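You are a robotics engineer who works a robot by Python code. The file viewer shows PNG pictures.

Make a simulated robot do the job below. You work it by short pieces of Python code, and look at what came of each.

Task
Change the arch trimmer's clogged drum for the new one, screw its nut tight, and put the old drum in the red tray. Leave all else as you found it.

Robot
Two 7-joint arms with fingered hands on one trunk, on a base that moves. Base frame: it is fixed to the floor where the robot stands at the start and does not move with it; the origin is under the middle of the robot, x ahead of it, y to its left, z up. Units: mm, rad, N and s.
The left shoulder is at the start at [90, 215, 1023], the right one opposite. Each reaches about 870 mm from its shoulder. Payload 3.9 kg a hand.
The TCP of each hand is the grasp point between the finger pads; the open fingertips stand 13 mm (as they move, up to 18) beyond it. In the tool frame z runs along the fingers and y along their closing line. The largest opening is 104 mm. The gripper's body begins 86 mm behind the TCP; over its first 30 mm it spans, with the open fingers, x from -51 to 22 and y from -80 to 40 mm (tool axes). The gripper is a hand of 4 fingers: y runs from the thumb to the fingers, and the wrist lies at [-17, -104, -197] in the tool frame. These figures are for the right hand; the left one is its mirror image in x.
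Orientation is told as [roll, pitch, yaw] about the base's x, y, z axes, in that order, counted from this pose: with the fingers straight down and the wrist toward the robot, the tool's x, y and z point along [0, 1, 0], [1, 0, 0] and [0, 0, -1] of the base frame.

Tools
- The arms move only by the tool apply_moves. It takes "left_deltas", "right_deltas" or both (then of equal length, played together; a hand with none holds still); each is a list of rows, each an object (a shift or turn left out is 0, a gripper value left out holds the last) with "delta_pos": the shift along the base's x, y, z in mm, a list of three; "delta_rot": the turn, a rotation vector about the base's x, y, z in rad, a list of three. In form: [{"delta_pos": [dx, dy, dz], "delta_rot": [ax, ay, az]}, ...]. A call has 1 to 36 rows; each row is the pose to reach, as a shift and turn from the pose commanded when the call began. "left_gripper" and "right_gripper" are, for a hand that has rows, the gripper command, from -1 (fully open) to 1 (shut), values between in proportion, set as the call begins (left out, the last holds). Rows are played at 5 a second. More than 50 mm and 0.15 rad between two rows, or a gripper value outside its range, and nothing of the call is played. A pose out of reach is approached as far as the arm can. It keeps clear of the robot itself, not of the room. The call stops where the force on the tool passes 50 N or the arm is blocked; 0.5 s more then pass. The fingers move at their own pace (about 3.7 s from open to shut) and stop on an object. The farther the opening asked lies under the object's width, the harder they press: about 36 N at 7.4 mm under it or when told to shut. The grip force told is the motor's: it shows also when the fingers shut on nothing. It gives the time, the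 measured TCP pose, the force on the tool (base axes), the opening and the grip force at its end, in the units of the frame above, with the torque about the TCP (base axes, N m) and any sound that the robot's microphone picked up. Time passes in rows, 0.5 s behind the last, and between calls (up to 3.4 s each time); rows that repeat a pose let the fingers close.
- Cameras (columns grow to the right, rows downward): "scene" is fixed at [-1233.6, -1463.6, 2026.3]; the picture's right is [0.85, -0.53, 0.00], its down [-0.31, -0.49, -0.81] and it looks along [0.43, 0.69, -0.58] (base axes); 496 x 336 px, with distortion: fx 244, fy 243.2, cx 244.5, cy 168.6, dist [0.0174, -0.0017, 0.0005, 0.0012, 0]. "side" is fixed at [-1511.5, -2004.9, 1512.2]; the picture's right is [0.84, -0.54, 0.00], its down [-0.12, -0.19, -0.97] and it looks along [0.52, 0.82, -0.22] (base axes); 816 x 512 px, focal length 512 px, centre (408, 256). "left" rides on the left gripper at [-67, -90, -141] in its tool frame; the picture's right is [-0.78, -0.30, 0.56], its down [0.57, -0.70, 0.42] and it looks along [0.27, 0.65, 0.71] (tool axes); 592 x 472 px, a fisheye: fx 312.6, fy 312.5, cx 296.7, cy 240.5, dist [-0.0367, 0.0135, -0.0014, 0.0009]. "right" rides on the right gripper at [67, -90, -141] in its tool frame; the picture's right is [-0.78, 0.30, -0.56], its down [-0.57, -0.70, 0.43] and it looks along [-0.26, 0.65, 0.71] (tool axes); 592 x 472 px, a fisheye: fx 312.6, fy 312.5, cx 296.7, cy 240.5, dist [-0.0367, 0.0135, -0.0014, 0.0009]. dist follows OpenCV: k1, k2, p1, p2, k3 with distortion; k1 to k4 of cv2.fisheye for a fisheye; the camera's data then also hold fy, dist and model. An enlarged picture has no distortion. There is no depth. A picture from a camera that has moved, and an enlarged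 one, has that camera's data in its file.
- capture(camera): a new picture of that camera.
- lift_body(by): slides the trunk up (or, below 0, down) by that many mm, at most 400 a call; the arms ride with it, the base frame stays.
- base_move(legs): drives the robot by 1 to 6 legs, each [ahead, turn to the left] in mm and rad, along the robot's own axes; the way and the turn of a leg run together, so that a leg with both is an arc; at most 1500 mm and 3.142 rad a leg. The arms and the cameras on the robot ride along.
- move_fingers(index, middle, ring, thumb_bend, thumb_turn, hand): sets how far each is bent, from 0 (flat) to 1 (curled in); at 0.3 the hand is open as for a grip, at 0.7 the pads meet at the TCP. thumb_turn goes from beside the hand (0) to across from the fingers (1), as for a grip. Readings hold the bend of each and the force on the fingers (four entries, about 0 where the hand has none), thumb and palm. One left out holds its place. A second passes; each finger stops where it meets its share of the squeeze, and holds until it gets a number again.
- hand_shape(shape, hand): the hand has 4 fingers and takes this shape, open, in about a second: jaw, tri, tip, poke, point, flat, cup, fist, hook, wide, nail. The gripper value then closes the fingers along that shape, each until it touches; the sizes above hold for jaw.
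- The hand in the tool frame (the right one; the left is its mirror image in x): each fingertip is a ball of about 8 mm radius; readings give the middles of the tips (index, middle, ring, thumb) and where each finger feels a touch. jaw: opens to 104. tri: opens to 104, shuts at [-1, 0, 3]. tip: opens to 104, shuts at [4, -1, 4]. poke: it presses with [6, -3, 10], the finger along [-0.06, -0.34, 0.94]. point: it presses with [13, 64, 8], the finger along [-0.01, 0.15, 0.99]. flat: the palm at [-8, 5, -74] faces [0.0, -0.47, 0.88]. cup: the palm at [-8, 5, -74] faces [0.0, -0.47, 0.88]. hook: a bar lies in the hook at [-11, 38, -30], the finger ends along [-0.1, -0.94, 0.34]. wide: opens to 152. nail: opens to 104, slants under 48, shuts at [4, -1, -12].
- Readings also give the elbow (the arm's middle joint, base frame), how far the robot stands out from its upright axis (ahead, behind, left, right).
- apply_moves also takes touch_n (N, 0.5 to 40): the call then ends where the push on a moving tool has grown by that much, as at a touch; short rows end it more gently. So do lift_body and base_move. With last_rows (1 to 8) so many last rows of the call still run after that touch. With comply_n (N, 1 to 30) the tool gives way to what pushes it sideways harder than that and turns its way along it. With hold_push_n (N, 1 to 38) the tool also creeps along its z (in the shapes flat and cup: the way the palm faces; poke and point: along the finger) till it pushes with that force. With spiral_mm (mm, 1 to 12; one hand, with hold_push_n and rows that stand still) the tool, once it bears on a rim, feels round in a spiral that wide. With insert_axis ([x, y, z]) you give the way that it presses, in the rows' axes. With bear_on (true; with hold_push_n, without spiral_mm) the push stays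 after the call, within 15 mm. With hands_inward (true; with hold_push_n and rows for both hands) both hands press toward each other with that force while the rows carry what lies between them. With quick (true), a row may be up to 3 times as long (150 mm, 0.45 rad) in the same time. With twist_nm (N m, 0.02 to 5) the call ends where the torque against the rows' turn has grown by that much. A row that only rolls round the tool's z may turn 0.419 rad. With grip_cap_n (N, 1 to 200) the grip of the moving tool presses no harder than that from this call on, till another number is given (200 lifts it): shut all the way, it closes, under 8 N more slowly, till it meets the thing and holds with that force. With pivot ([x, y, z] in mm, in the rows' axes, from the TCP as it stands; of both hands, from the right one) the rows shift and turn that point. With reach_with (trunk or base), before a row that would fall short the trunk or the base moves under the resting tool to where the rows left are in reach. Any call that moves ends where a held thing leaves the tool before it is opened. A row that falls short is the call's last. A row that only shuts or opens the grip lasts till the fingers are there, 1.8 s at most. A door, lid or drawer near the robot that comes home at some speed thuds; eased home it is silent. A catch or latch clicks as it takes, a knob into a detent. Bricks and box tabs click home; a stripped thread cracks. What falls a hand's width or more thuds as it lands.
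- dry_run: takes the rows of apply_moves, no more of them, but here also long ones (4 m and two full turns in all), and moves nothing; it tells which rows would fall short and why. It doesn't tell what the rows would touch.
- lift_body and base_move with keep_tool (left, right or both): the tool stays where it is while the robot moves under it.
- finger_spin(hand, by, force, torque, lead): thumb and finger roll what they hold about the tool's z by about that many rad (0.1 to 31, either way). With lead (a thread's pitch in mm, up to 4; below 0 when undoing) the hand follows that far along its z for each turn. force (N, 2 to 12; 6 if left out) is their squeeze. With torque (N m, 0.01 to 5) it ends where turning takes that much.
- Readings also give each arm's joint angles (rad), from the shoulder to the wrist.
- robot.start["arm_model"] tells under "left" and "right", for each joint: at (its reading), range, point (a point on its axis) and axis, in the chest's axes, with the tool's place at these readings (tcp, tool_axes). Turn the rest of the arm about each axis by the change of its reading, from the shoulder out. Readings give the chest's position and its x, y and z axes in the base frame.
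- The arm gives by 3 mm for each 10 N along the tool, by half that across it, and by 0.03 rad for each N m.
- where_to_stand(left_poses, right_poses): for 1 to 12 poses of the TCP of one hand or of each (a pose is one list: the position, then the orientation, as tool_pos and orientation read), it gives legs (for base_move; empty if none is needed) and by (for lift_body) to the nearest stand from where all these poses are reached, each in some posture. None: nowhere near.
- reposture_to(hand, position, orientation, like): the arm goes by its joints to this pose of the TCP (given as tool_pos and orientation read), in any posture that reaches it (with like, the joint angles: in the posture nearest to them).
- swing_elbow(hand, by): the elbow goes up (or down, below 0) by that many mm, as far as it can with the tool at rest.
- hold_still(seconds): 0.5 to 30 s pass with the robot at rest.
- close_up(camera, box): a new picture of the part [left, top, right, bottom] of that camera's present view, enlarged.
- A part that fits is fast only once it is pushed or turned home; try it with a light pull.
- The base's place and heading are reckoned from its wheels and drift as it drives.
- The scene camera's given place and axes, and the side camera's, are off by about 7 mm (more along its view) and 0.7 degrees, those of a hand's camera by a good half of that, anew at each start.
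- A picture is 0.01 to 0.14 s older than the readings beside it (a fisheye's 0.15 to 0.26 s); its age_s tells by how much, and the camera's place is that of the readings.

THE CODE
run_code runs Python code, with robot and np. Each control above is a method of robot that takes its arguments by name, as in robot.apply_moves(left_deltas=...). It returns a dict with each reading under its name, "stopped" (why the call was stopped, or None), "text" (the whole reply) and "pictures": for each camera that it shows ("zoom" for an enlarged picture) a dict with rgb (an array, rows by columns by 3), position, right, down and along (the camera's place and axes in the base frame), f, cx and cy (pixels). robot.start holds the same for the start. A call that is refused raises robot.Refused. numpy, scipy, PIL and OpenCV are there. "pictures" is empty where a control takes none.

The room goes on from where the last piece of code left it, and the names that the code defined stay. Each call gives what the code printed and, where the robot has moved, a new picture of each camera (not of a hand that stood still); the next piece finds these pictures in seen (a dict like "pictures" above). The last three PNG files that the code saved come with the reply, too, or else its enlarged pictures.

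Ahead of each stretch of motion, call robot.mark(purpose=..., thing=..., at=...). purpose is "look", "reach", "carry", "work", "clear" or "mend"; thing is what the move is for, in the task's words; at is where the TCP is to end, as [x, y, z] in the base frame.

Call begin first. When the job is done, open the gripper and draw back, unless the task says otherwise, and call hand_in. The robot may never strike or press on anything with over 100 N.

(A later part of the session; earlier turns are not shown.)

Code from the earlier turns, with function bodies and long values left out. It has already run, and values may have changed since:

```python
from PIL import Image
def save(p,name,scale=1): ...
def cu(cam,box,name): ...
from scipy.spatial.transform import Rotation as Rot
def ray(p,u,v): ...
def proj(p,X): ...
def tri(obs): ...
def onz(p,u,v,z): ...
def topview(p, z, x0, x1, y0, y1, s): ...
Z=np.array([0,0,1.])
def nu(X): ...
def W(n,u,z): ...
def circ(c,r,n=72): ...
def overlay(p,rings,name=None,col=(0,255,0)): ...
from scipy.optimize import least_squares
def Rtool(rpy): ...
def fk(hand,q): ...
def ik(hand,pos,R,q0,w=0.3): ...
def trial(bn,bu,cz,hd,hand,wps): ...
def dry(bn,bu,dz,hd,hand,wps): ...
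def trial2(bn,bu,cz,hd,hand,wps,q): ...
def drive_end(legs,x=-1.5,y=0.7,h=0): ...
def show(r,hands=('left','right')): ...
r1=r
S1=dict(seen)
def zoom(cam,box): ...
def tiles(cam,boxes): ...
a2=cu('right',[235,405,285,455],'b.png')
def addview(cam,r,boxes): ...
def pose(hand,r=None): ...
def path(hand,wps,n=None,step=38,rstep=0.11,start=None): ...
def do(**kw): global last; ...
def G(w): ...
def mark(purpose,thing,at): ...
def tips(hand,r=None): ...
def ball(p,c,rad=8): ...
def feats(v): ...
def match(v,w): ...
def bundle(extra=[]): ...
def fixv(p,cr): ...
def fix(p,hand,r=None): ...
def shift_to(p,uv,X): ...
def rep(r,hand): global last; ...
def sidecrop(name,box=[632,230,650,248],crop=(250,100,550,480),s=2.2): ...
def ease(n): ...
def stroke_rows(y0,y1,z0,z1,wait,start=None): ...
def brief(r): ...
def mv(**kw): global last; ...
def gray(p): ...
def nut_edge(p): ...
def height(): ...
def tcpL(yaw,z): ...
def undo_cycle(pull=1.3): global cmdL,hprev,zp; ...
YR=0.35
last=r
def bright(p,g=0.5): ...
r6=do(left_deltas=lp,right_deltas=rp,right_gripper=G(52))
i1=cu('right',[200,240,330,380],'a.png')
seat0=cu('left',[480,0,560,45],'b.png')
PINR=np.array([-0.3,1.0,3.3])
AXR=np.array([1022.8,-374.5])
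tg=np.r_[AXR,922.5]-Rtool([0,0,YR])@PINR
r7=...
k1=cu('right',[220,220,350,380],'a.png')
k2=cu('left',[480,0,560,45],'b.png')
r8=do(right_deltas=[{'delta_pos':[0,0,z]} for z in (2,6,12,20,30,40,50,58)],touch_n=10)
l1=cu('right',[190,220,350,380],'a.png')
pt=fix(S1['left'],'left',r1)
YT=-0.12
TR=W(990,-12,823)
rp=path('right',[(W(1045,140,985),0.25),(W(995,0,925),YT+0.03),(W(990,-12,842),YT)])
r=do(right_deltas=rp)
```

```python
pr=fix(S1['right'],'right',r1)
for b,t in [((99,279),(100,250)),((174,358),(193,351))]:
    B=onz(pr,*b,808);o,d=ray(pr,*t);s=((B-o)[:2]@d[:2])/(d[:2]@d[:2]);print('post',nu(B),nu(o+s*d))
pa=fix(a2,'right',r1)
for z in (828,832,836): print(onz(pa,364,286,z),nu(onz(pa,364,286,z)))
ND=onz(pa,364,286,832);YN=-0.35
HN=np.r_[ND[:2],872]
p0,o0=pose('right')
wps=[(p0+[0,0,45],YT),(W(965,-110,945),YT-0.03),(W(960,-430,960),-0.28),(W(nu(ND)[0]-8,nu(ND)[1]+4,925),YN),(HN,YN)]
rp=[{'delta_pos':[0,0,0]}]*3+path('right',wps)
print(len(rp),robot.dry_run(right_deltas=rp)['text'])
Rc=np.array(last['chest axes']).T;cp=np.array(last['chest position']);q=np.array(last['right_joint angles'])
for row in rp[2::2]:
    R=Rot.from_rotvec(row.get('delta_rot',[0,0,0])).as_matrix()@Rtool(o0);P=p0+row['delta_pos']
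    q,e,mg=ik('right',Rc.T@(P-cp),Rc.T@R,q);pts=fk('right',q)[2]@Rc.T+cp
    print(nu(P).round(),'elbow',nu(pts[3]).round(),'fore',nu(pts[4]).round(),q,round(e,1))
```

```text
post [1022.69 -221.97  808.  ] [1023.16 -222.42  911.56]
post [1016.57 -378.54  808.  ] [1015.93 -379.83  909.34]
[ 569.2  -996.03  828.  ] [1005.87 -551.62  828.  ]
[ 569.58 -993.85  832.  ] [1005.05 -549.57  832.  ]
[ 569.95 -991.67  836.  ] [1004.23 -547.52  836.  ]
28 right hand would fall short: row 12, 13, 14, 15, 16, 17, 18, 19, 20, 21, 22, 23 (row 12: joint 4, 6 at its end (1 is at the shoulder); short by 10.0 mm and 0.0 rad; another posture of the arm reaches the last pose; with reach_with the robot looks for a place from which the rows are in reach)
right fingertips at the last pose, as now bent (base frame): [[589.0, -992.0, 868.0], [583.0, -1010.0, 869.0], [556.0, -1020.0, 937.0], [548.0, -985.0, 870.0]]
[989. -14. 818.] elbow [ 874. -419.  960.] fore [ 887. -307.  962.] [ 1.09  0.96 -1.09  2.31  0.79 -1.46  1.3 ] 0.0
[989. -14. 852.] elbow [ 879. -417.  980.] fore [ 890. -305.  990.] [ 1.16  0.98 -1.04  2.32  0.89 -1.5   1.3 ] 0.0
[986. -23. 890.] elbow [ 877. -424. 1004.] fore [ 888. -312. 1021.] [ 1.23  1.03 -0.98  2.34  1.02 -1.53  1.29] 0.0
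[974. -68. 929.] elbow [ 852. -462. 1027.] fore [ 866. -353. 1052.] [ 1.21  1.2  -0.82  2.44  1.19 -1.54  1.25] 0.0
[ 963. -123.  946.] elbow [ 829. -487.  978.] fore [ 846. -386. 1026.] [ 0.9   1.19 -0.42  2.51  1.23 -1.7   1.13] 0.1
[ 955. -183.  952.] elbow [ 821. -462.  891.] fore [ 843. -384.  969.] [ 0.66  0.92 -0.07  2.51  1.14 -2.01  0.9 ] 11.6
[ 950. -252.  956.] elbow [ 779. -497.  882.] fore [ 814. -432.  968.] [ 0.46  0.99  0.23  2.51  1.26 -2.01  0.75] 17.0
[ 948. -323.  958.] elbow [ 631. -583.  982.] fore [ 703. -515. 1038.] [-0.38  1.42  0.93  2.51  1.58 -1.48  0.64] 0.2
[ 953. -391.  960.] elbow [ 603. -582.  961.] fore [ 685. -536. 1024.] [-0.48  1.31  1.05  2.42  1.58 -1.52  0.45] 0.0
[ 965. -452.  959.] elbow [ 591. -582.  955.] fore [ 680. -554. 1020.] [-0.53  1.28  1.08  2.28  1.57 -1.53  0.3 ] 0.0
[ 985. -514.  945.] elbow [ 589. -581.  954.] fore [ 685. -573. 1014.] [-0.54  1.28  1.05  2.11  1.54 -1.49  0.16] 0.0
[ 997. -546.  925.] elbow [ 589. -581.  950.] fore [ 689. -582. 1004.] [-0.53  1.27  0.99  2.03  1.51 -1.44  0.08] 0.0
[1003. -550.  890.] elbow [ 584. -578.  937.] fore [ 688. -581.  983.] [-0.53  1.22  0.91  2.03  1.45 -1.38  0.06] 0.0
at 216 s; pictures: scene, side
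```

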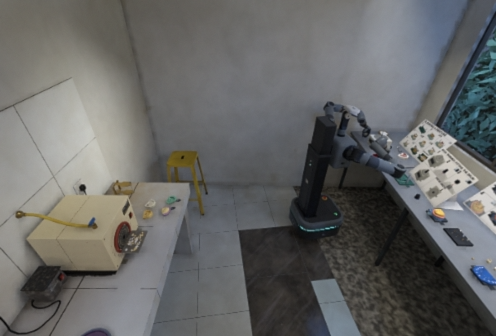

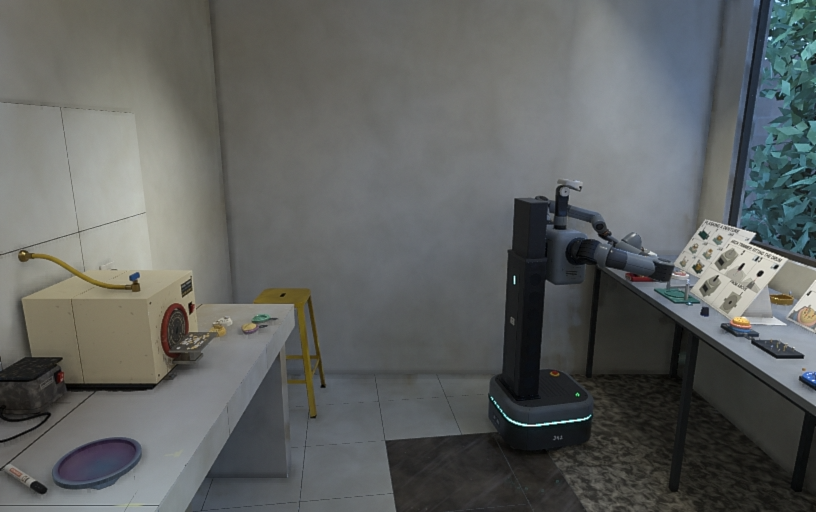

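```python
wps=[(p0+[0,0,45],YT),(W(1030,-120,958),YT-0.03),(W(1035,-420,966),-0.28),(W(nu(ND)[0]+2,nu(ND)[1]+5,925),YN),(HN,YN)]
rp=[{'delta_pos':[0,0,0]}]*3+path('right',wps)
print(len(rp),robot.dry_run(right_deltas=rp)['text'])
def preview(hand,rows,k=2):
    p0,o0=pose(hand);Rc=np.array(last['chest axes']).T;cp=np.array(last['chest position']);q=np.array(last[hand+'_joint angles'])
    for i,row in enumerate(rows):
        R=Rot.from_rotvec(row.get('delta_rot',[0,0,0])).as_matrix()@Rtool(o0);P=p0+row['delta_pos']
        q,e,mg=ik(hand,Rc.T@(P-cp),Rc.T@R,q);pts=fk(hand,q)[2]@Rc.T+cp
        if i%k==0 or i==len(rows)-1: print(nu(P).round(),'elbow',nu(pts[3]).round(),q,round(e,1))
preview('right',rp)
```

```text
28 every row is in reach
right fingertips at the last pose, as now bent (base frame): [[589.0, -992.0, 868.0], [583.0, -1010.0, 869.0], [556.0, -1020.0, 937.0], [548.0, -985.0, 870.0]]
[989. -14. 818.] elbow [ 874. -419.  960.] [ 1.09  0.96 -1.09  2.31  0.79 -1.46  1.3 ] 0.0
[989. -14. 818.] elbow [ 875. -420.  962.] [ 1.1   0.97 -1.1   2.31  0.79 -1.45  1.31] 0.0
[989. -14. 853.] elbow [ 879. -418.  985.] [ 1.18  0.99 -1.06  2.32  0.9  -1.49  1.31] 0.0
[993. -22. 891.] elbow [ 877. -424. 1013.] [ 1.26  1.04 -1.01  2.32  1.03 -1.5   1.29] 0.0
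[1009.  -63.  933.] elbow [ 856. -456. 1042.] [ 1.3   1.2  -0.92  2.32  1.2  -1.46  1.19] 0.0
[1029. -118.  958.] elbow [ 821. -492. 1059.] [ 1.27  1.38 -0.83  2.31  1.34 -1.4   1.05] 0.0
[1041. -175.  961.] elbow [ 777. -524. 1071.] [ 1.18  1.57 -0.75  2.31  1.43 -1.31  0.93] 0.0
[1045. -243.  964.] elbow [ 715. -547. 1097.] [ 1.06  1.81 -0.69  2.31  1.58 -1.16  0.78] 0.0
[1044. -315.  965.] elbow [ 651. -549. 1130.] [ 1.02  2.07 -0.73  2.28  1.76 -1.    0.58] 0.0
[1039. -385.  966.] elbow [ 610. -545. 1143.] [ 1.08  2.22 -0.87  2.23  1.91 -0.93  0.36] 0.0
[1030. -449.  964.] elbow [ 586. -545. 1139.] [ 1.2   2.3  -1.05  2.15  1.98 -0.93  0.18] 0.0
[1016. -513.  948.] elbow [ 565. -546. 1128.] [ 1.32  2.36 -1.26  2.08  2.   -0.93  0.03] 0.0
[1007. -544.  926.] elbow [ 557. -549. 1118.] [ 1.39  2.39 -1.4   2.06  1.99 -0.91 -0.05] 0.0
[1005. -549.  890.] elbow [ 557. -549. 1116.] [ 1.39  2.39 -1.5   2.08  1.95 -0.82 -0.06] 0.0
[1005. -550.  872.] elbow [ 559. -550. 1117.] [ 1.37  2.38 -1.53  2.09  1.93 -0.76 -0.07] 0.0
at 216 s; pictures: scene, side
```

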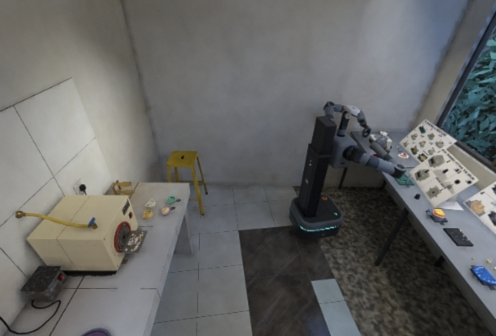

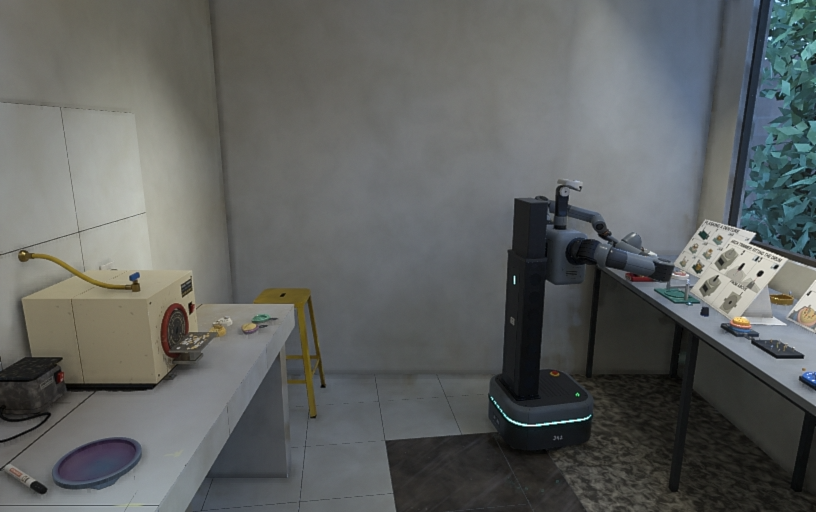

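```python
mark('clear','clogged drum',p0+[0,0,45])
r=do(right_deltas=[{'delta_pos':[0,0,z]} for z in (0,0,0,8,25,45)],right_gripper=G(50))
n0=cu('right',[190,220,350,380],'b.png')
if r['stopped'] is None and r['right_grip_width']>42:
    mark('reach','new drum',HN)
    r10=do(right_deltas=path('right',wps[1:]))
    print(last['right_joint angles'],nu(last['right_elbow']),last['left_finger forces'])
    n1=cu('right',[200,240,330,380],'a.png')
    n2=cu('side',[690,295,720,325],'c.png')
```

```text
stopped: None | t 218.5
right pos [837.4, -526.3, 864.1] ori [0.001, -0.002, -0.116] F [-0.5, -0.9, -0.3] T [0.03, -0.04, -0.03] w 49.7 ff [0.0, 0.1, 0.1, 0.1, 0.0, 0.0]
  > right joints allow a turn about the tool's z of: [2.269, -4.014]
stopped: None | t 223.5
right pos [569.2, -996.3, 869.9] ori [0.001, 0.002, -0.35] F [0.1, 0.0, 0.2] T [0.01, -0.01, 0.02] w 49.7 ff [0.0, 0.0, 0.1, 0.0, 0.1, 0.0]
  > right joints allow a turn about the tool's z of: [0.349, -2.094]
[0.887, 2.407, -1.178, 2.053, 2.224, -0.618, -0.209] [ 576.08 -525.6  1166.  ] [3.0, 0.1, 0.0, 0.0, 3.1, 0.0]
at 223 s; pictures: scene, right, side, b.png, a.png, c.png
```

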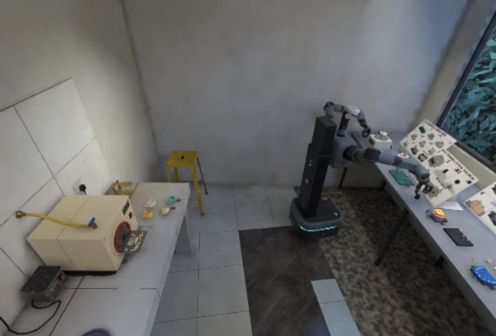

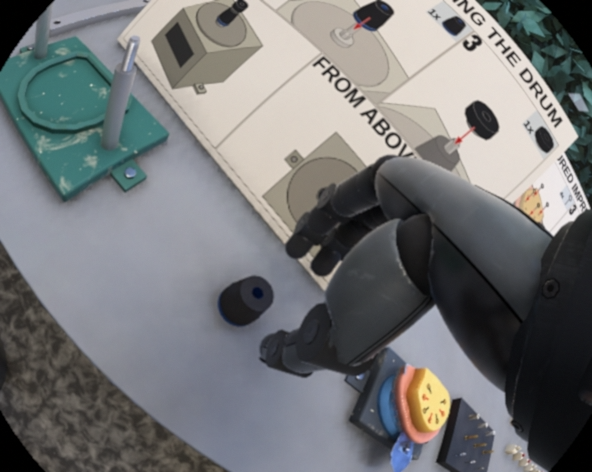

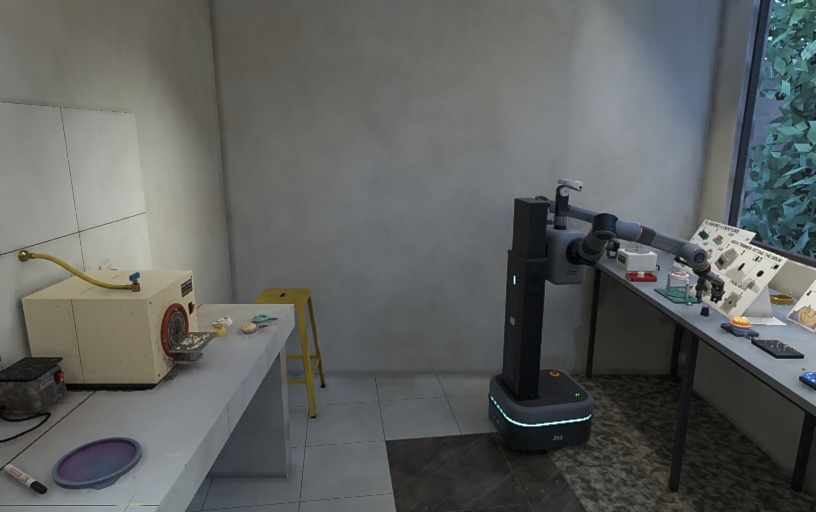

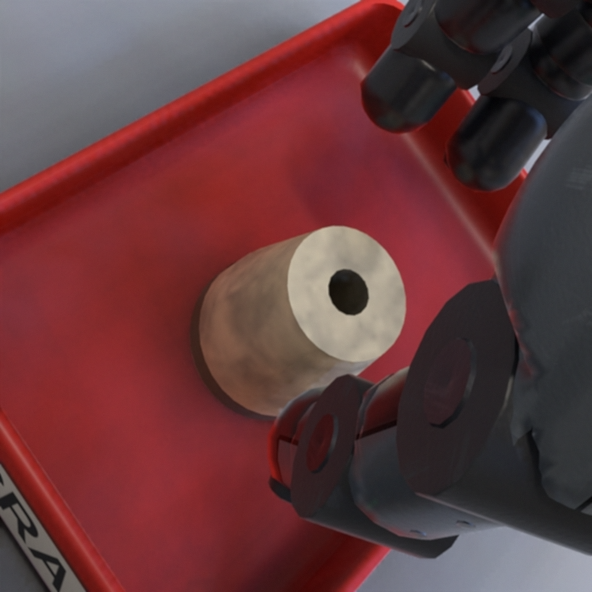

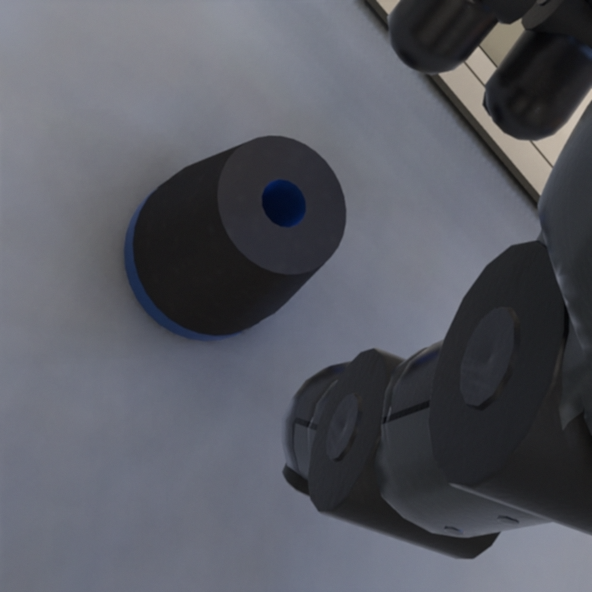

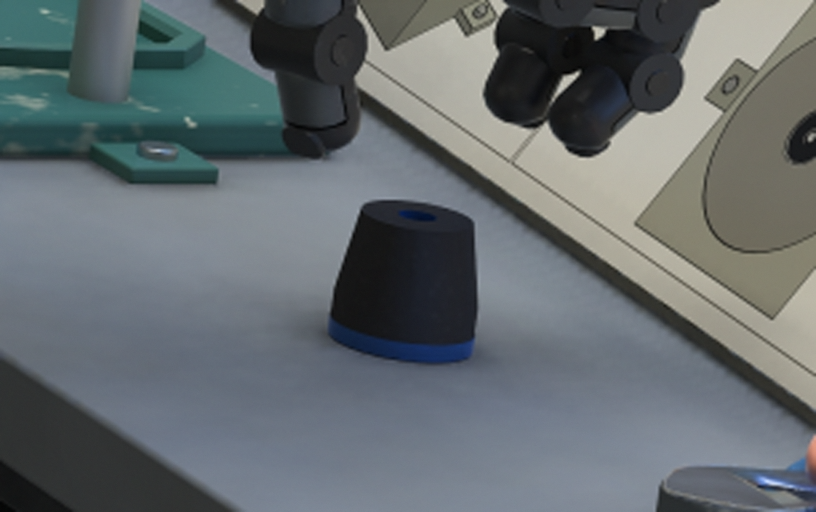

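```python
from scipy.ndimage import map_coordinates,gaussian_filter
def fit_circle(p,c0,rad,free='z',span=6,ang=(0,360),it=3):
    im=gaussian_filter(p['rgb'].astype(float),(1,1,0));c=np.array(c0,float);t=np.radians(np.linspace(*ang,120))
    for _ in range(it):
        uv=proj(p,c+rad*np.stack([np.cos(t),np.sin(t),0*t],1));cc=proj(p,c)[0];nrm=(uv-cc)/np.linalg.norm(uv-cc,axis=1)[:,None]
        s=np.arange(-span,span+.01,.25);Pp=uv[:,None]+nrm[:,None]*s[None,:,None]
        g=sum(np.gradient(map_coordinates(im[...,k],[Pp[...,1],Pp[...,0]],order=1),axis=1)**2 for k in range(3))
        E=Pp[np.arange(len(t)),g.argmax(1)];Dd=np.array([ray(p,*e)[1] for e in E]);o=np.array(p['position'])
        def f(x):
            z,rr=(x[2],rad) if free=='z' else (c[2],x[2])
            Q=o+Dd*((z-o[2])/Dd[:,2])[:,None];return np.linalg.norm(Q[:,:2]-x[:2],axis=1)-rr
        sol=least_squares(f,[c[0],c[1],c[2] if free=='z' else rad],loss='cauchy',f_scale=0.1)
        c[:2]=sol.x[:2]
        if free=='z': c[2]=sol.x[2]
        else: rad=sol.x[2]
    return c,rad,np.median(abs(sol.fun))
def intool(hand,r,X): P,O=pose(hand,r);return Rtool(O).T@(X-P)
pi1=fix(i1,'right',r6);co,ro,e=fit_circle(pi1,onz(pi1,306,278,942),12.5);print('old on spindle',co,e,intool('right',r6,co))
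pl1=fix(l1,'right',r8);cg,_,e=fit_circle(pl1,onz(pl1,475,227,1000),12.5,ang=(40,250));print('old in grip',cg,e,intool('right',r8,cg))
pn0=fix(n0,'right',r);ct,_,e=fit_circle(pn0,onz(pn0,349,292,835),12.5);print('old in tray',ct,e)
pn=fix(n1,'right',r10);cn,_,e=fit_circle(pn,onz(pn,284,203,832),12.5);print('new',cn,e,intool('right',r10,cn))
print(tri([(pn,284,203),(pa,364,286)]))
t10=tips('right');pq=shift_to(n2,(519,93),t10[0]);print(proj(pq,t10[[1,3]]),tri([(pq,417,215),(pn,284,203)]))
```

```text
old on spindle [1022.65 -374.1   944.15] 0.04154534501052076 [ 0.85  1.34 41.54]
old in grip [1018.47 -375.99 1005.99] 0.07384113078381915 [  0.16  -4.13 -23.09]
old in tray [ 833.2  -526.8   847.73] 0.045400401355854214
new [ 580.83 -989.21  834.71] 0.02837315846075672 [10.61  8.56 35.18]
(array([ 571.84, -979.57,  856.5 ]), [0.8, 0.8])
[[583.34 115.38]
 [324.01 117.87]] (array([ 580.71, -989.17,  834.75]), [0.2, 0.2])
at 223 s; pictures: none, as the robot has not moved
```

```python
tn=cn-Rtool([0,0,YN])@np.array([0,0.5,-19.0])
mark('reach','new drum',tn)
r=do(right_deltas=path('right',[(tn+[0,0,35],YN),(tn,YN)],n=6))
o1=cu('right',[190,220,350,380],'b.png')
if r['stopped'] is None and np.linalg.norm(r['right_force'])<3:
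    r11=do(right_deltas=[{'delta_pos':[0,0,0]}],right_gripper=1,grip_cap_n=10)
    print(r11['right_fingertips'],r11.get('right_touch'))
o2=cu('right',[190,220,350,380],'a.png')
o3=cu('side',[690,295,720,325],'c.png')
```

```text
stopped: None | t 225.0
right pos [578.8, -987.7, 816.2] ori [-0.001, 0.002, -0.35] F [-1.3, 0.3, 0.1] T [0.04, 0.04, 0.03] w 49.7 ff [0.0, 0.0, 0.0, 0.0, 0.0, 0.0]
  > right joints allow a turn about the tool's z of: [0.0, -3.142]
stopped: None | t 226.9
right pos [578.6, -987.6, 816.6] ori [-0.001, 0.002, -0.35] F [0.0, 0.5, 0.2] T [0.0, -0.03, -0.02] w 22.8 ff [3.7, 2.7, 0.0, 0.0, 6.4, 0.1]
  > right joints allow a turn about the tool's z of: [0.0, -3.142]
[[7.8, 15.4, 3.6], [-11.3, 18.3, 3.7], [-30.5, -6.8, -59.3], [0.3, -24.1, 3.2]] [[4.9, 11.5, 4.9], [-9.3, 13.1, 4.8], None, [-2.4, -17.8, 3.6]]
at 227 s; pictures: scene, right, side, b.png, a.png, c.png
```

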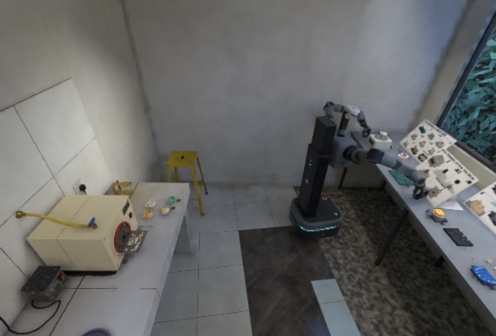

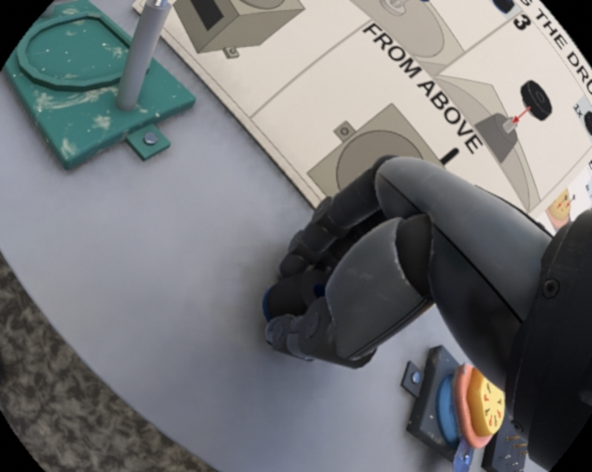

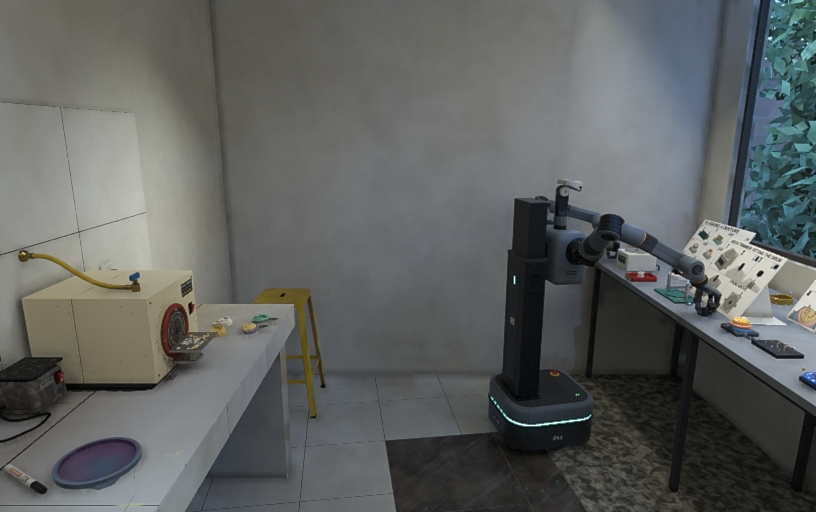

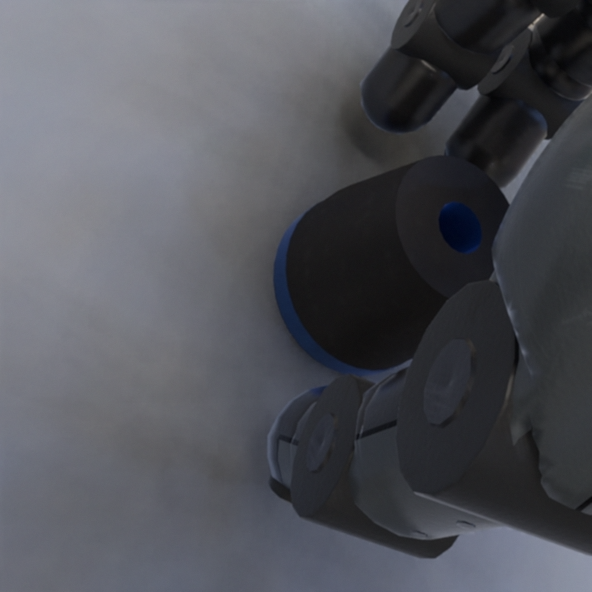

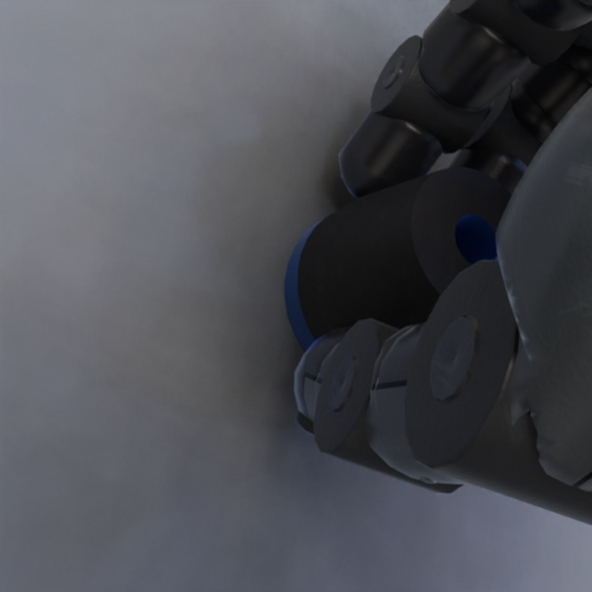

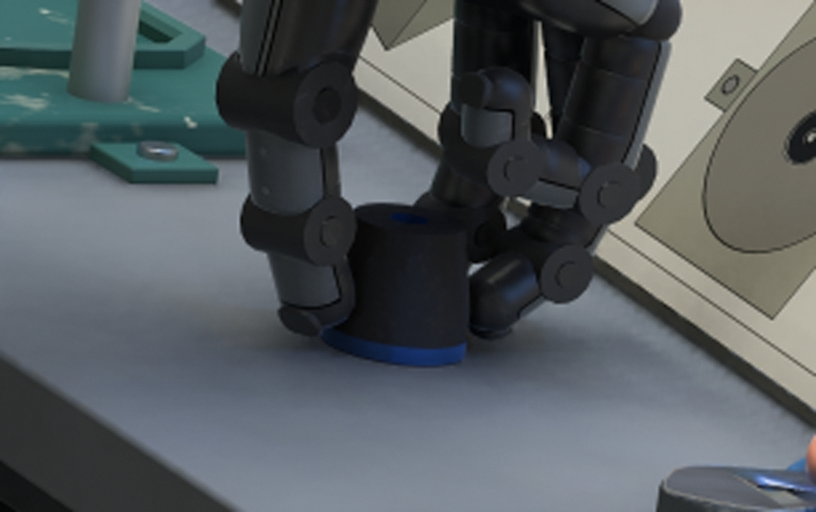

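```python
p0,o0=pose('right');print(last['right_joint angles'])
HF=np.array([1022.9,-374.2,984.0])
wps=[(p0+[0,0,60],YN),(W(1020,-525,940),YN+0.03),(W(1040,-420,975),-0.25),(W(1052,-100,990),0.05),(W(1064,170,995),0.33),(HF,YR)]
rp=path('right',wps)
print(len(rp),robot.dry_run(right_deltas=rp)['text']);preview('right',rp,3)
```

```text
[0.785, 2.344, -1.206, 2.107, 2.11, -0.452, -0.122]
31 every row is in reach
right fingertips at the last pose, as now bent (base frame): [[1036.0, -362.0, 981.0], [1045.0, -379.0, 981.0], [1028.0, -405.0, 1044.0], [1001.0, -383.0, 981.0]]
[1009. -540.  832.] elbow [ 587. -533. 1160.] [ 0.87  2.36 -1.24  2.11  2.1  -0.51 -0.12] 0.0
[1010. -538.  894.] elbow [ 565. -539. 1143.] [ 1.14  2.39 -1.29  2.08  2.06 -0.74 -0.08] 0.0
[1026. -507.  954.] elbow [ 577. -550. 1124.] [ 1.35  2.32 -1.26  2.05  2.   -0.96  0.02] 0.0
[1041. -410.  976.] elbow [ 612. -556. 1119.] [ 1.43  2.19 -1.18  2.17  1.88 -1.03  0.27] 0.0
[1048. -310.  983.] elbow [ 666. -554. 1116.] [ 1.45  2.   -1.1   2.24  1.78 -1.08  0.49] 0.0
[1050. -204.  987.] elbow [ 743. -532. 1109.] [ 1.49  1.72 -1.05  2.25  1.65 -1.16  0.68] 0.0
[1052.  -98.  990.] elbow [ 821. -478. 1104.] [ 1.57  1.39 -1.09  2.15  1.54 -1.23  0.8 ] 0.0
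[1056.    1.  993.] elbow [ 872. -403. 1108.] [ 1.67  1.08 -1.16  1.96  1.48 -1.23  0.81] 0.0
[1060.   90.  994.] elbow [ 895. -325. 1113.] [ 1.76  0.81 -1.21  1.72  1.48 -1.2   0.75] 0.0
[1064.  163.  995.] elbow [ 896. -253. 1115.] [ 1.82  0.57 -1.24  1.45  1.49 -1.18  0.66] 0.0
[1068.  216.  984.] elbow [ 886. -197. 1109.] [ 1.86  0.38 -1.26  1.21  1.5  -1.14  0.59] 0.0
at 227 s; pictures: scene, side
```

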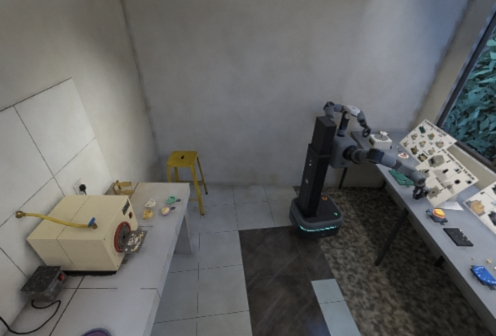

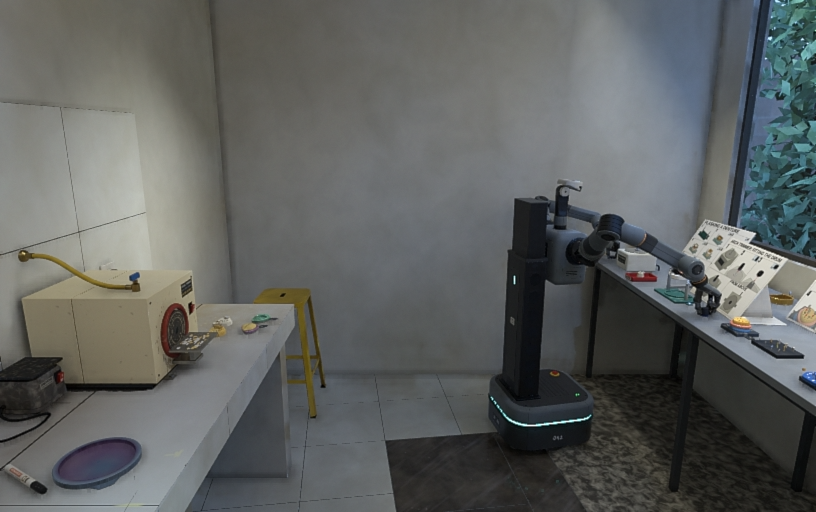

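```python
mark('carry','new drum',HF)
r12=do(right_deltas=rp)
print(r12['right_fingertips'],r12.get('right_touch'),r12['right_joint angles'],r12['left_finger forces'])
q1=cu('right',[190,220,350,380],'a.png')
Image.fromarray(np.hstack([bright(l1,0.7),bright(q1,0.7)])).save('a.png')
q3=cu('scene',[372,120,394,142],'b.png')
q2=sidecrop('c.png',crop=(230,140,560,480),s=2.5)
```

```text
stopped: None | t 233.6
right pos [1023.0, -375.0, 985.8] ori [-0.001, 0.001, 0.35] F [-0.6, 0.4, 0.8] T [0.02, -0.01, 0.02] w 21.6 ff [5.2, 3.8, 0.0, 0.0, 8.4, 0.0]
  > right joints allow a turn about the tool's z of: [1.047, -0.698]
[[7.8, 15.4, 3.6], [-11.3, 18.3, 3.7], [-29.3, -5.3, -64.3], [0.5, -23.4, 3.1]] [[4.8, 11.0, 5.4], [-9.5, 13.0, 4.7], None, [-2.1, -18.3, 4.0]] [1.696, 0.284, -0.993, 1.19, 1.244, -1.312, 0.55] [3.0, 0.1, 0.1, 0.0, 3.2, 0.1]
at 234 s; pictures: scene, right, side, a.png, b.png, c.png
```

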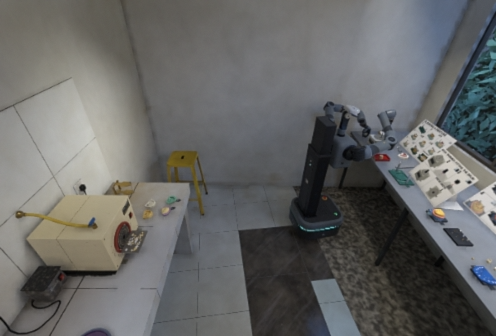

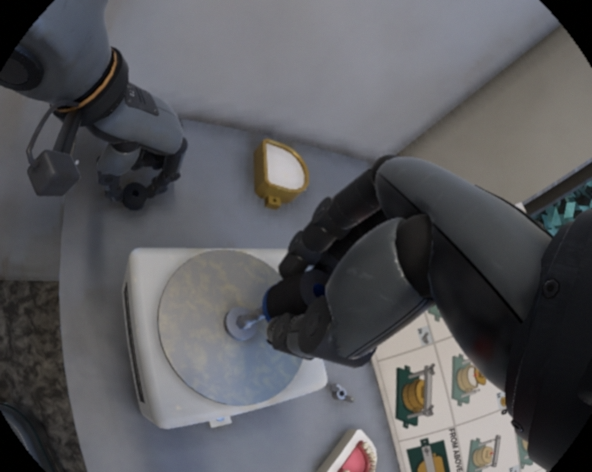

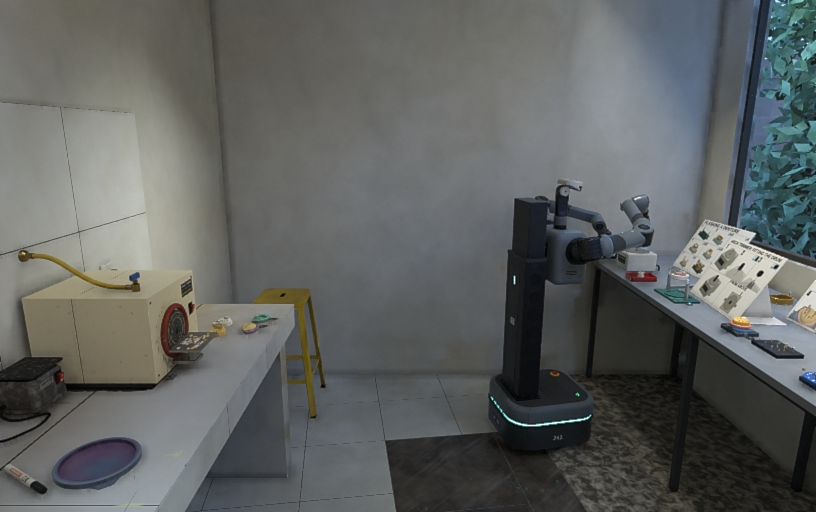

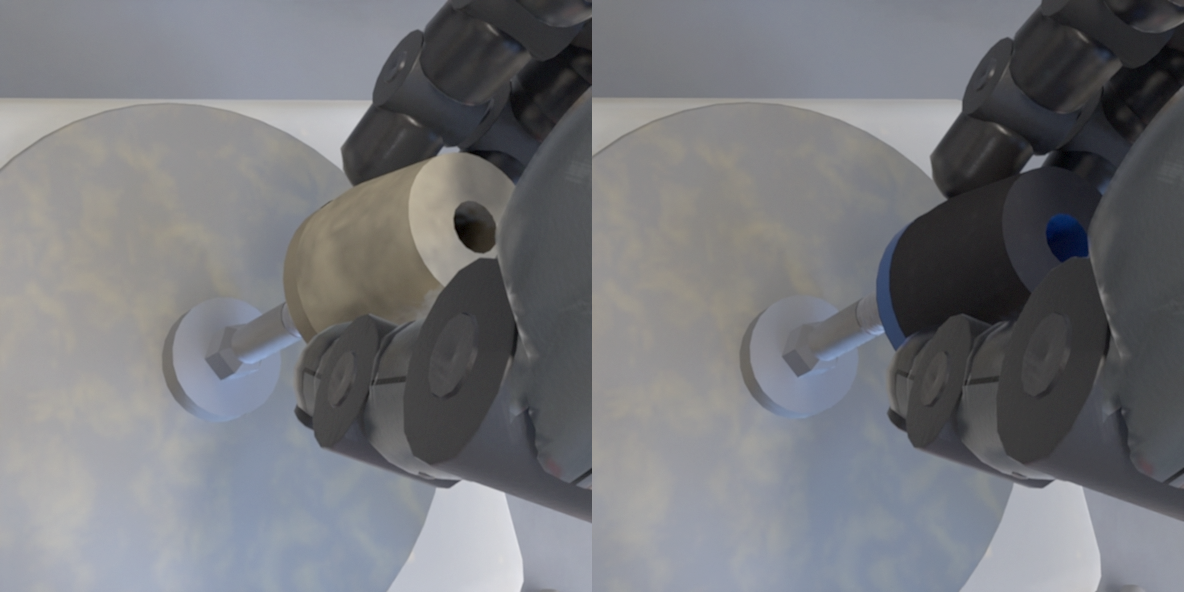

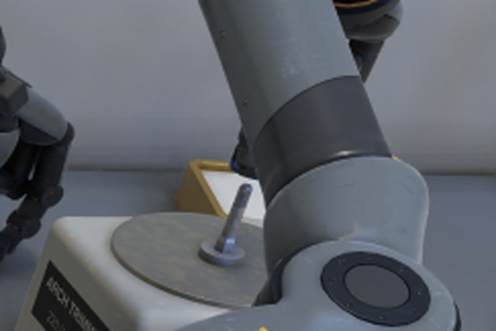

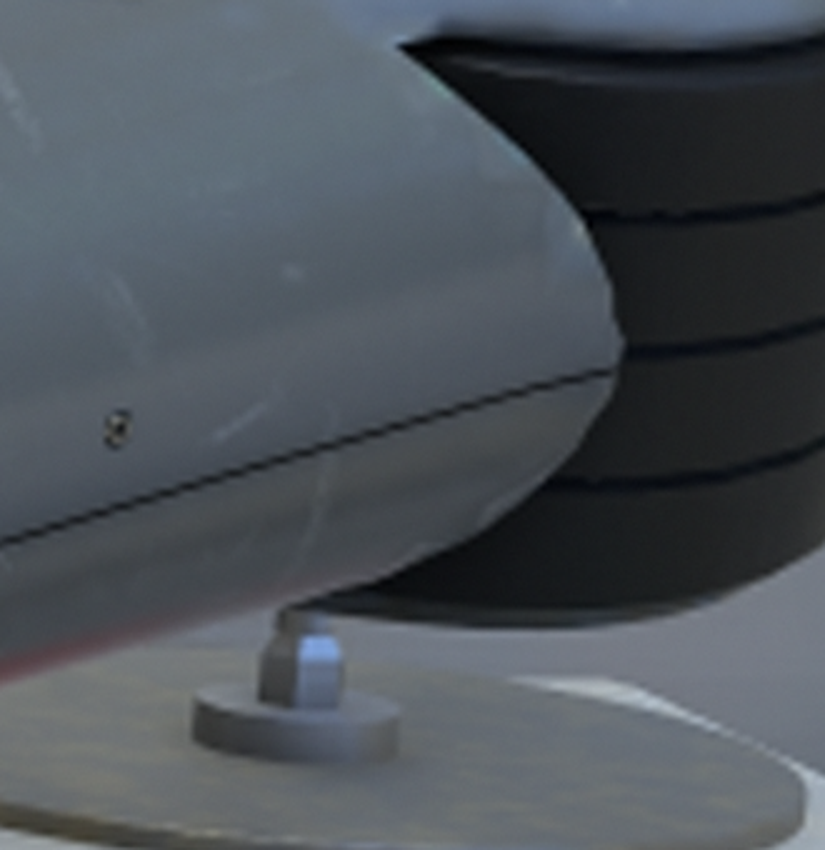

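```python
pq1=fix(q1,'right',r12)
res=[]
for p,rr,cuv,huv,dz in [(pl1,r8,(227,360),(475,227),19),(pq1,r12,(212,357),(476,240),18.5)]:
    c=onz(p,*cuv,908);cp_,rad,e=fit_circle(p,c-5*Z,60,free='r',span=25,ang=(20,200));cp_,rad,e=fit_circle(p,cp_,rad,free='r',span=4,ang=(40,140))
    cc,rc,e2=fit_circle(p,c,12.5,free='r',span=4,ang=(60,330))
    h=onz(p,*huv,p['position'][2]-141.4+dz)
    print('cam z',p['position'][2],'collar',c,cc,round(rc,2),'plate r',round(rad,2),'hole',h,'hole-collar',(h-c)[:2]);res.append((h-c)[:2])
corr=res[0]-res[1];print(corr)
pk1=fix(k1,'right',r7);print(intool('right',r7,onz(pk1,419,229,pk1['position'][2]-122.4)),intool('right',r8,onz(pl1,475,227,pl1['position'][2]-122.4)),intool('right',r12,h))
```

```text
cam z 1124.1418713585813 collar [1022.72 -378.26  908.  ] [1023.68 -377.61  908.  ] 13.4 plate r 60.06 hole [1022.26 -377.27 1001.74] hole-collar [-0.46  0.99]
cam z 1125.34466549475 collar [1024.65 -373.79  908.  ] [1025.59 -373.22  908.  ] 13.28 plate r 51.46 hole [1024.73 -377.16 1002.44] hole-collar [ 0.08 -3.37]
[-0.54  4.36]
[ -1.8    1.82 -18.65] [ -2.35  -1.01 -18.84] [ -2.64   0.87 -16.64]
at 234 s; pictures: none, as the robot has not moved
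```

```python
p0,o0=pose('right')
mark('carry','new drum',[1023.2,-372.2,926])
r13=do(right_deltas=[{'delta_pos':[0.2,2.8,-z]} for z in (4,8,11,14,17,20,23,27,31,35,39,43,47,50,52,54,56,58,60,62)],touch_n=4)
print(r13['right_fingertips'],r13.get('right_touch'))
s1=cu('right',[190,220,350,380],'a.png');Image.fromarray(bright(s1,0.7)).save('a.png')
s2=cu('left',[480,0,560,45],'b.png')
```

```text
stopped: stopped in row 9 (right hand): the force on the tool changed by as much as was asked; the commanded pose now lies on the row's line, as far along as the tool got | t 236.0
right pos [1024.2, -372.4, 960.6] ori [0.0, 0.001, 0.35] F [-0.6, 0.1, 0.5] T [-0.01, 0.02, 0.0] w 21.5 ff [5.6, 4.4, 0.0, 0.0, 9.7, 0.0]
  > right joints allow a turn about the tool's z of: [1.047, -0.873]
  > stopped in row 9 (right hand): the force on the tool changed by as much as was asked; the commanded pose now lies on the row's line, as far along as the tool got
[[7.8, 15.4, 3.6], [-11.3, 18.3, 3.7], [-29.3, -5.3, -64.3], [0.5, -23.4, 3.1]] [[4.6, 10.6, 4.1], [-9.5, 12.6, 4.8], None, [-2.6, -18.2, 3.2]]
at 236 s; pictures: scene, right, side, a.png, b.png
```

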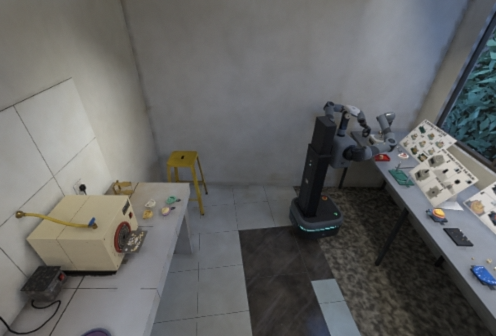

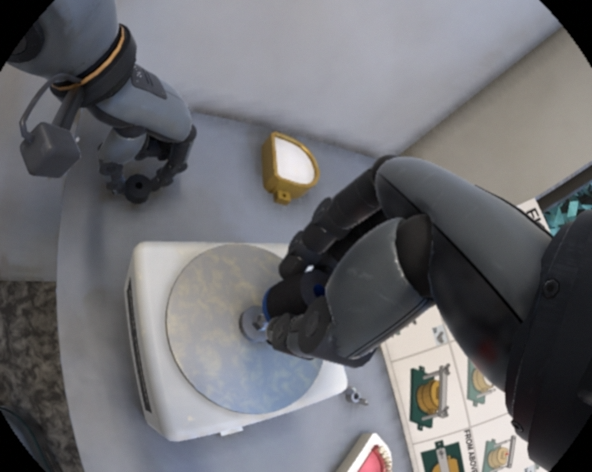

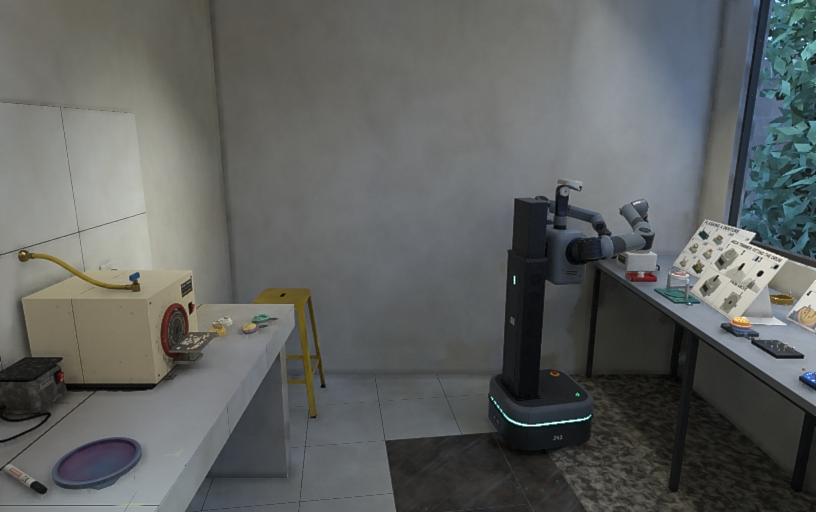

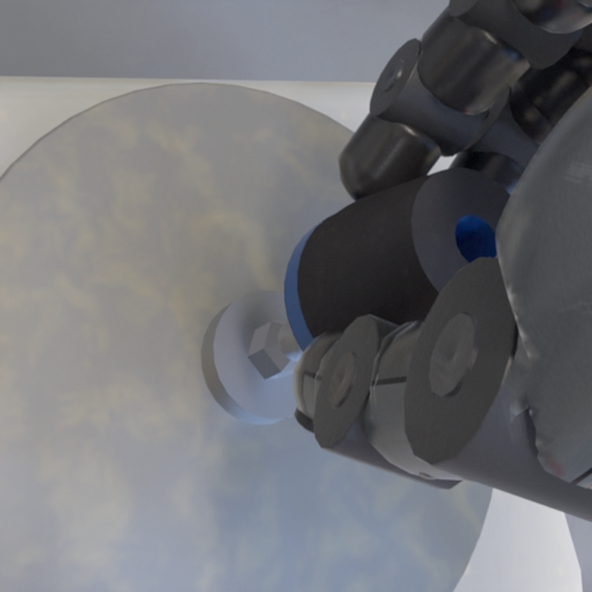

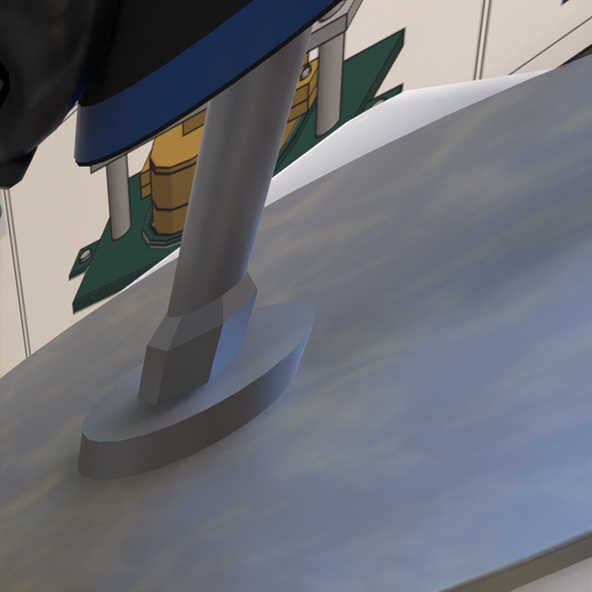

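```python
ps1=fix(s1,'right',r13)
# hex foot corners seen in each picture, as a fixed mark
for p,rr,pts,huv,dz in [(pl1,r8,[(205,358),(221,380)],(475,227),19),(pq1,r12,[(190,355),(206,376)],(476,240),18.5),(ps1,r13,[(247,356),(266,380)],(477,241),18.5)]:
    for zc in (906,908):
        m=np.mean([onz(p,*u,zc) for u in pts],0);h=onz(p,*huv,p['position'][2]-141.4+dz);print(round(p['position'][2],1),zc,m,h,(h-m)[:2])
for p,rr,cuv in [(pl1,r8,(227,360)),(pq1,r12,(212,357)),(ps1,r13,(272,357))]:
    cc,rc,e2=fit_circle(p,onz(p,*cuv,907),13,free='r',span=5,ang=(100,250));print(cc,rc,e2)
c=onz(ps1,272,357,907)
s3=cu('left',[470,0,580,20],'b.png')
print(s3['cx'],s3['cy'],s3['f'])
pL=fix(s2,'left',r13)
def azi(p,u,v): d=ray(p,u,v)[1];return np.arctan2(d[1],d[0])
dist=np.linalg.norm(pL['position'][:2]-AXR)
print('spindle',azi(pL,209,101),azi(pL,309,30),'rim left',azi(pL,75,160),'old rim left',azi(fix(seat0,'left',r6),59,446),azi(fix(k2,'left',r7),62,443),'collar left',azi(pL,79,468),azi(fix(seat0,'left',r6),77,471),dist,pL['position'])
overlay(ps1,[circ(c,13),circ(c-5*Z,13),circ(np.r_[c[:2],h[2]],4.2)],'a.png');
```

```text
1124.1 906 [1019.74 -377.73  906.  ] [1022.26 -377.27 1001.74] [2.52 0.46]
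1124.1 908 [1018.75 -377.42  908.  ] [1022.26 -377.27 1001.74] [3.51 0.15]
1125.3 906 [1021.76 -373.18  906.  ] [1024.73 -377.16 1002.44] [ 2.97 -3.98]
1125.3 908 [1020.79 -372.9   908.  ] [1024.73 -377.16 1002.44] [ 3.94 -4.26]
1101.0 906 [1019.62 -376.47  906.  ] [1024.95 -375.17  978.14] [5.33 1.29]
1101.0 908 [1018.55 -376.1   908.  ] [1024.95 -375.17  978.14] [6.39 0.92]
[1024.22 -377.73  907.  ] 13.466582221770482 0.04321245904916182
[1026.17 -373.36  907.  ] 13.394887009938047 0.0407522477093627
[1024.17 -376.4   907.  ] 13.427826649534973 0.042158728307899906
-357.0 948.6 442.4
spindle -1.06024861069285 -1.1130347161834495 rim left -0.9694594429410059 old rim left -0.9783955530065394 -0.981348700494263 collar left -1.0022123173879793 -1.0003759608032041 148.43635338170697 [ 953.35 -243.31  977.69]
at 236 s; pictures: b.png, a.png
```

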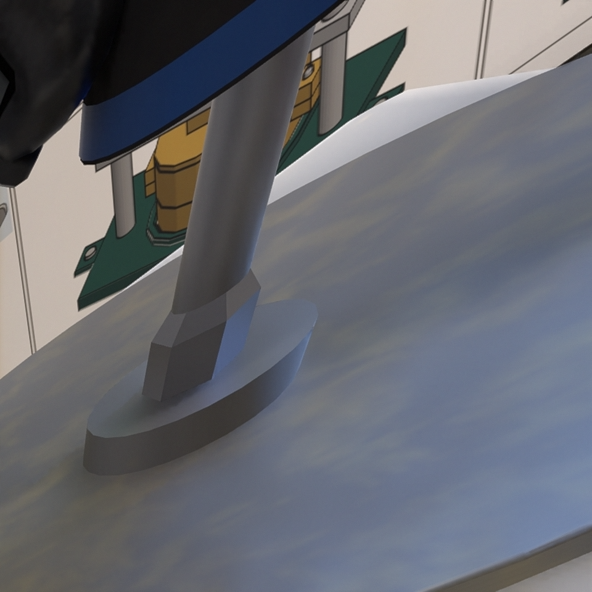

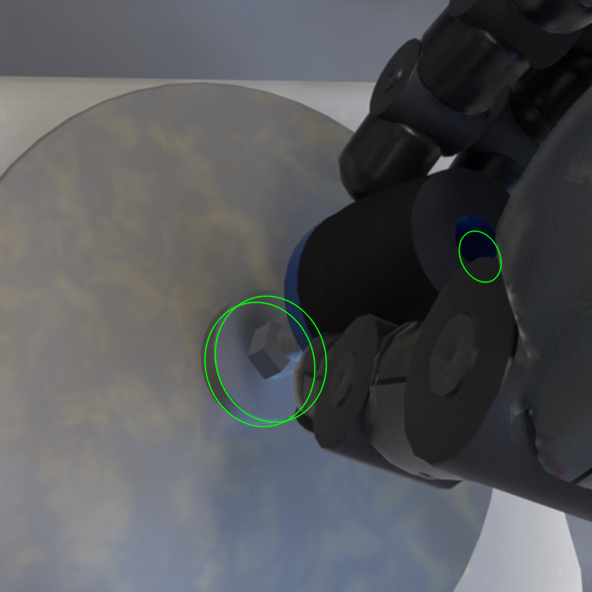

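```python
mark('carry','new drum',[1022.9,-373.6,926])
r14=do(right_deltas=[{'delta_pos':[-1.3,-1.2,-z]} for z in (0,2,5,9,13,17,21,24,26,28,30,32,34,36)],touch_n=5)
print(r14['right_fingertips'],r14.get('right_touch'))
s1=cu('right',[190,220,350,380],'a.png');Image.fromarray(bright(s1,0.7)).save('a.png')
s2=cu('left',[480,0,560,45],'b.png')
```

```text
stopped: stopped in row 8 (right hand): the force on the tool changed by as much as was asked; the commanded pose now lies on the row's line, as far along as the tool got | t 238.1
right pos [1023.7, -372.1, 945.8] ori [0.0, -0.001, 0.35] F [0.0, -1.1, 1.5] T [-0.01, -0.03, 0.02] w 21.6 ff [5.5, 4.6, 0.0, 0.0, 9.1, 0.0]
  > right joints allow a turn about the tool's z of: [1.047, -0.873]
  > stopped in row 8 (right hand): the force on the tool changed by as much as was asked; the commanded pose now lies on the row's line, as far along as the tool got
[[7.8, 15.7, 3.9], [-11.3, 18.3, 3.7], [-29.3, -5.3, -64.3], [0.0, -23.7, 3.4]] [[4.9, 11.1, 5.1], [-9.3, 13.0, 4.7], None, [-1.8, -18.1, 4.3]]
at 238 s; pictures: scene, right, side, a.png, b.png
```

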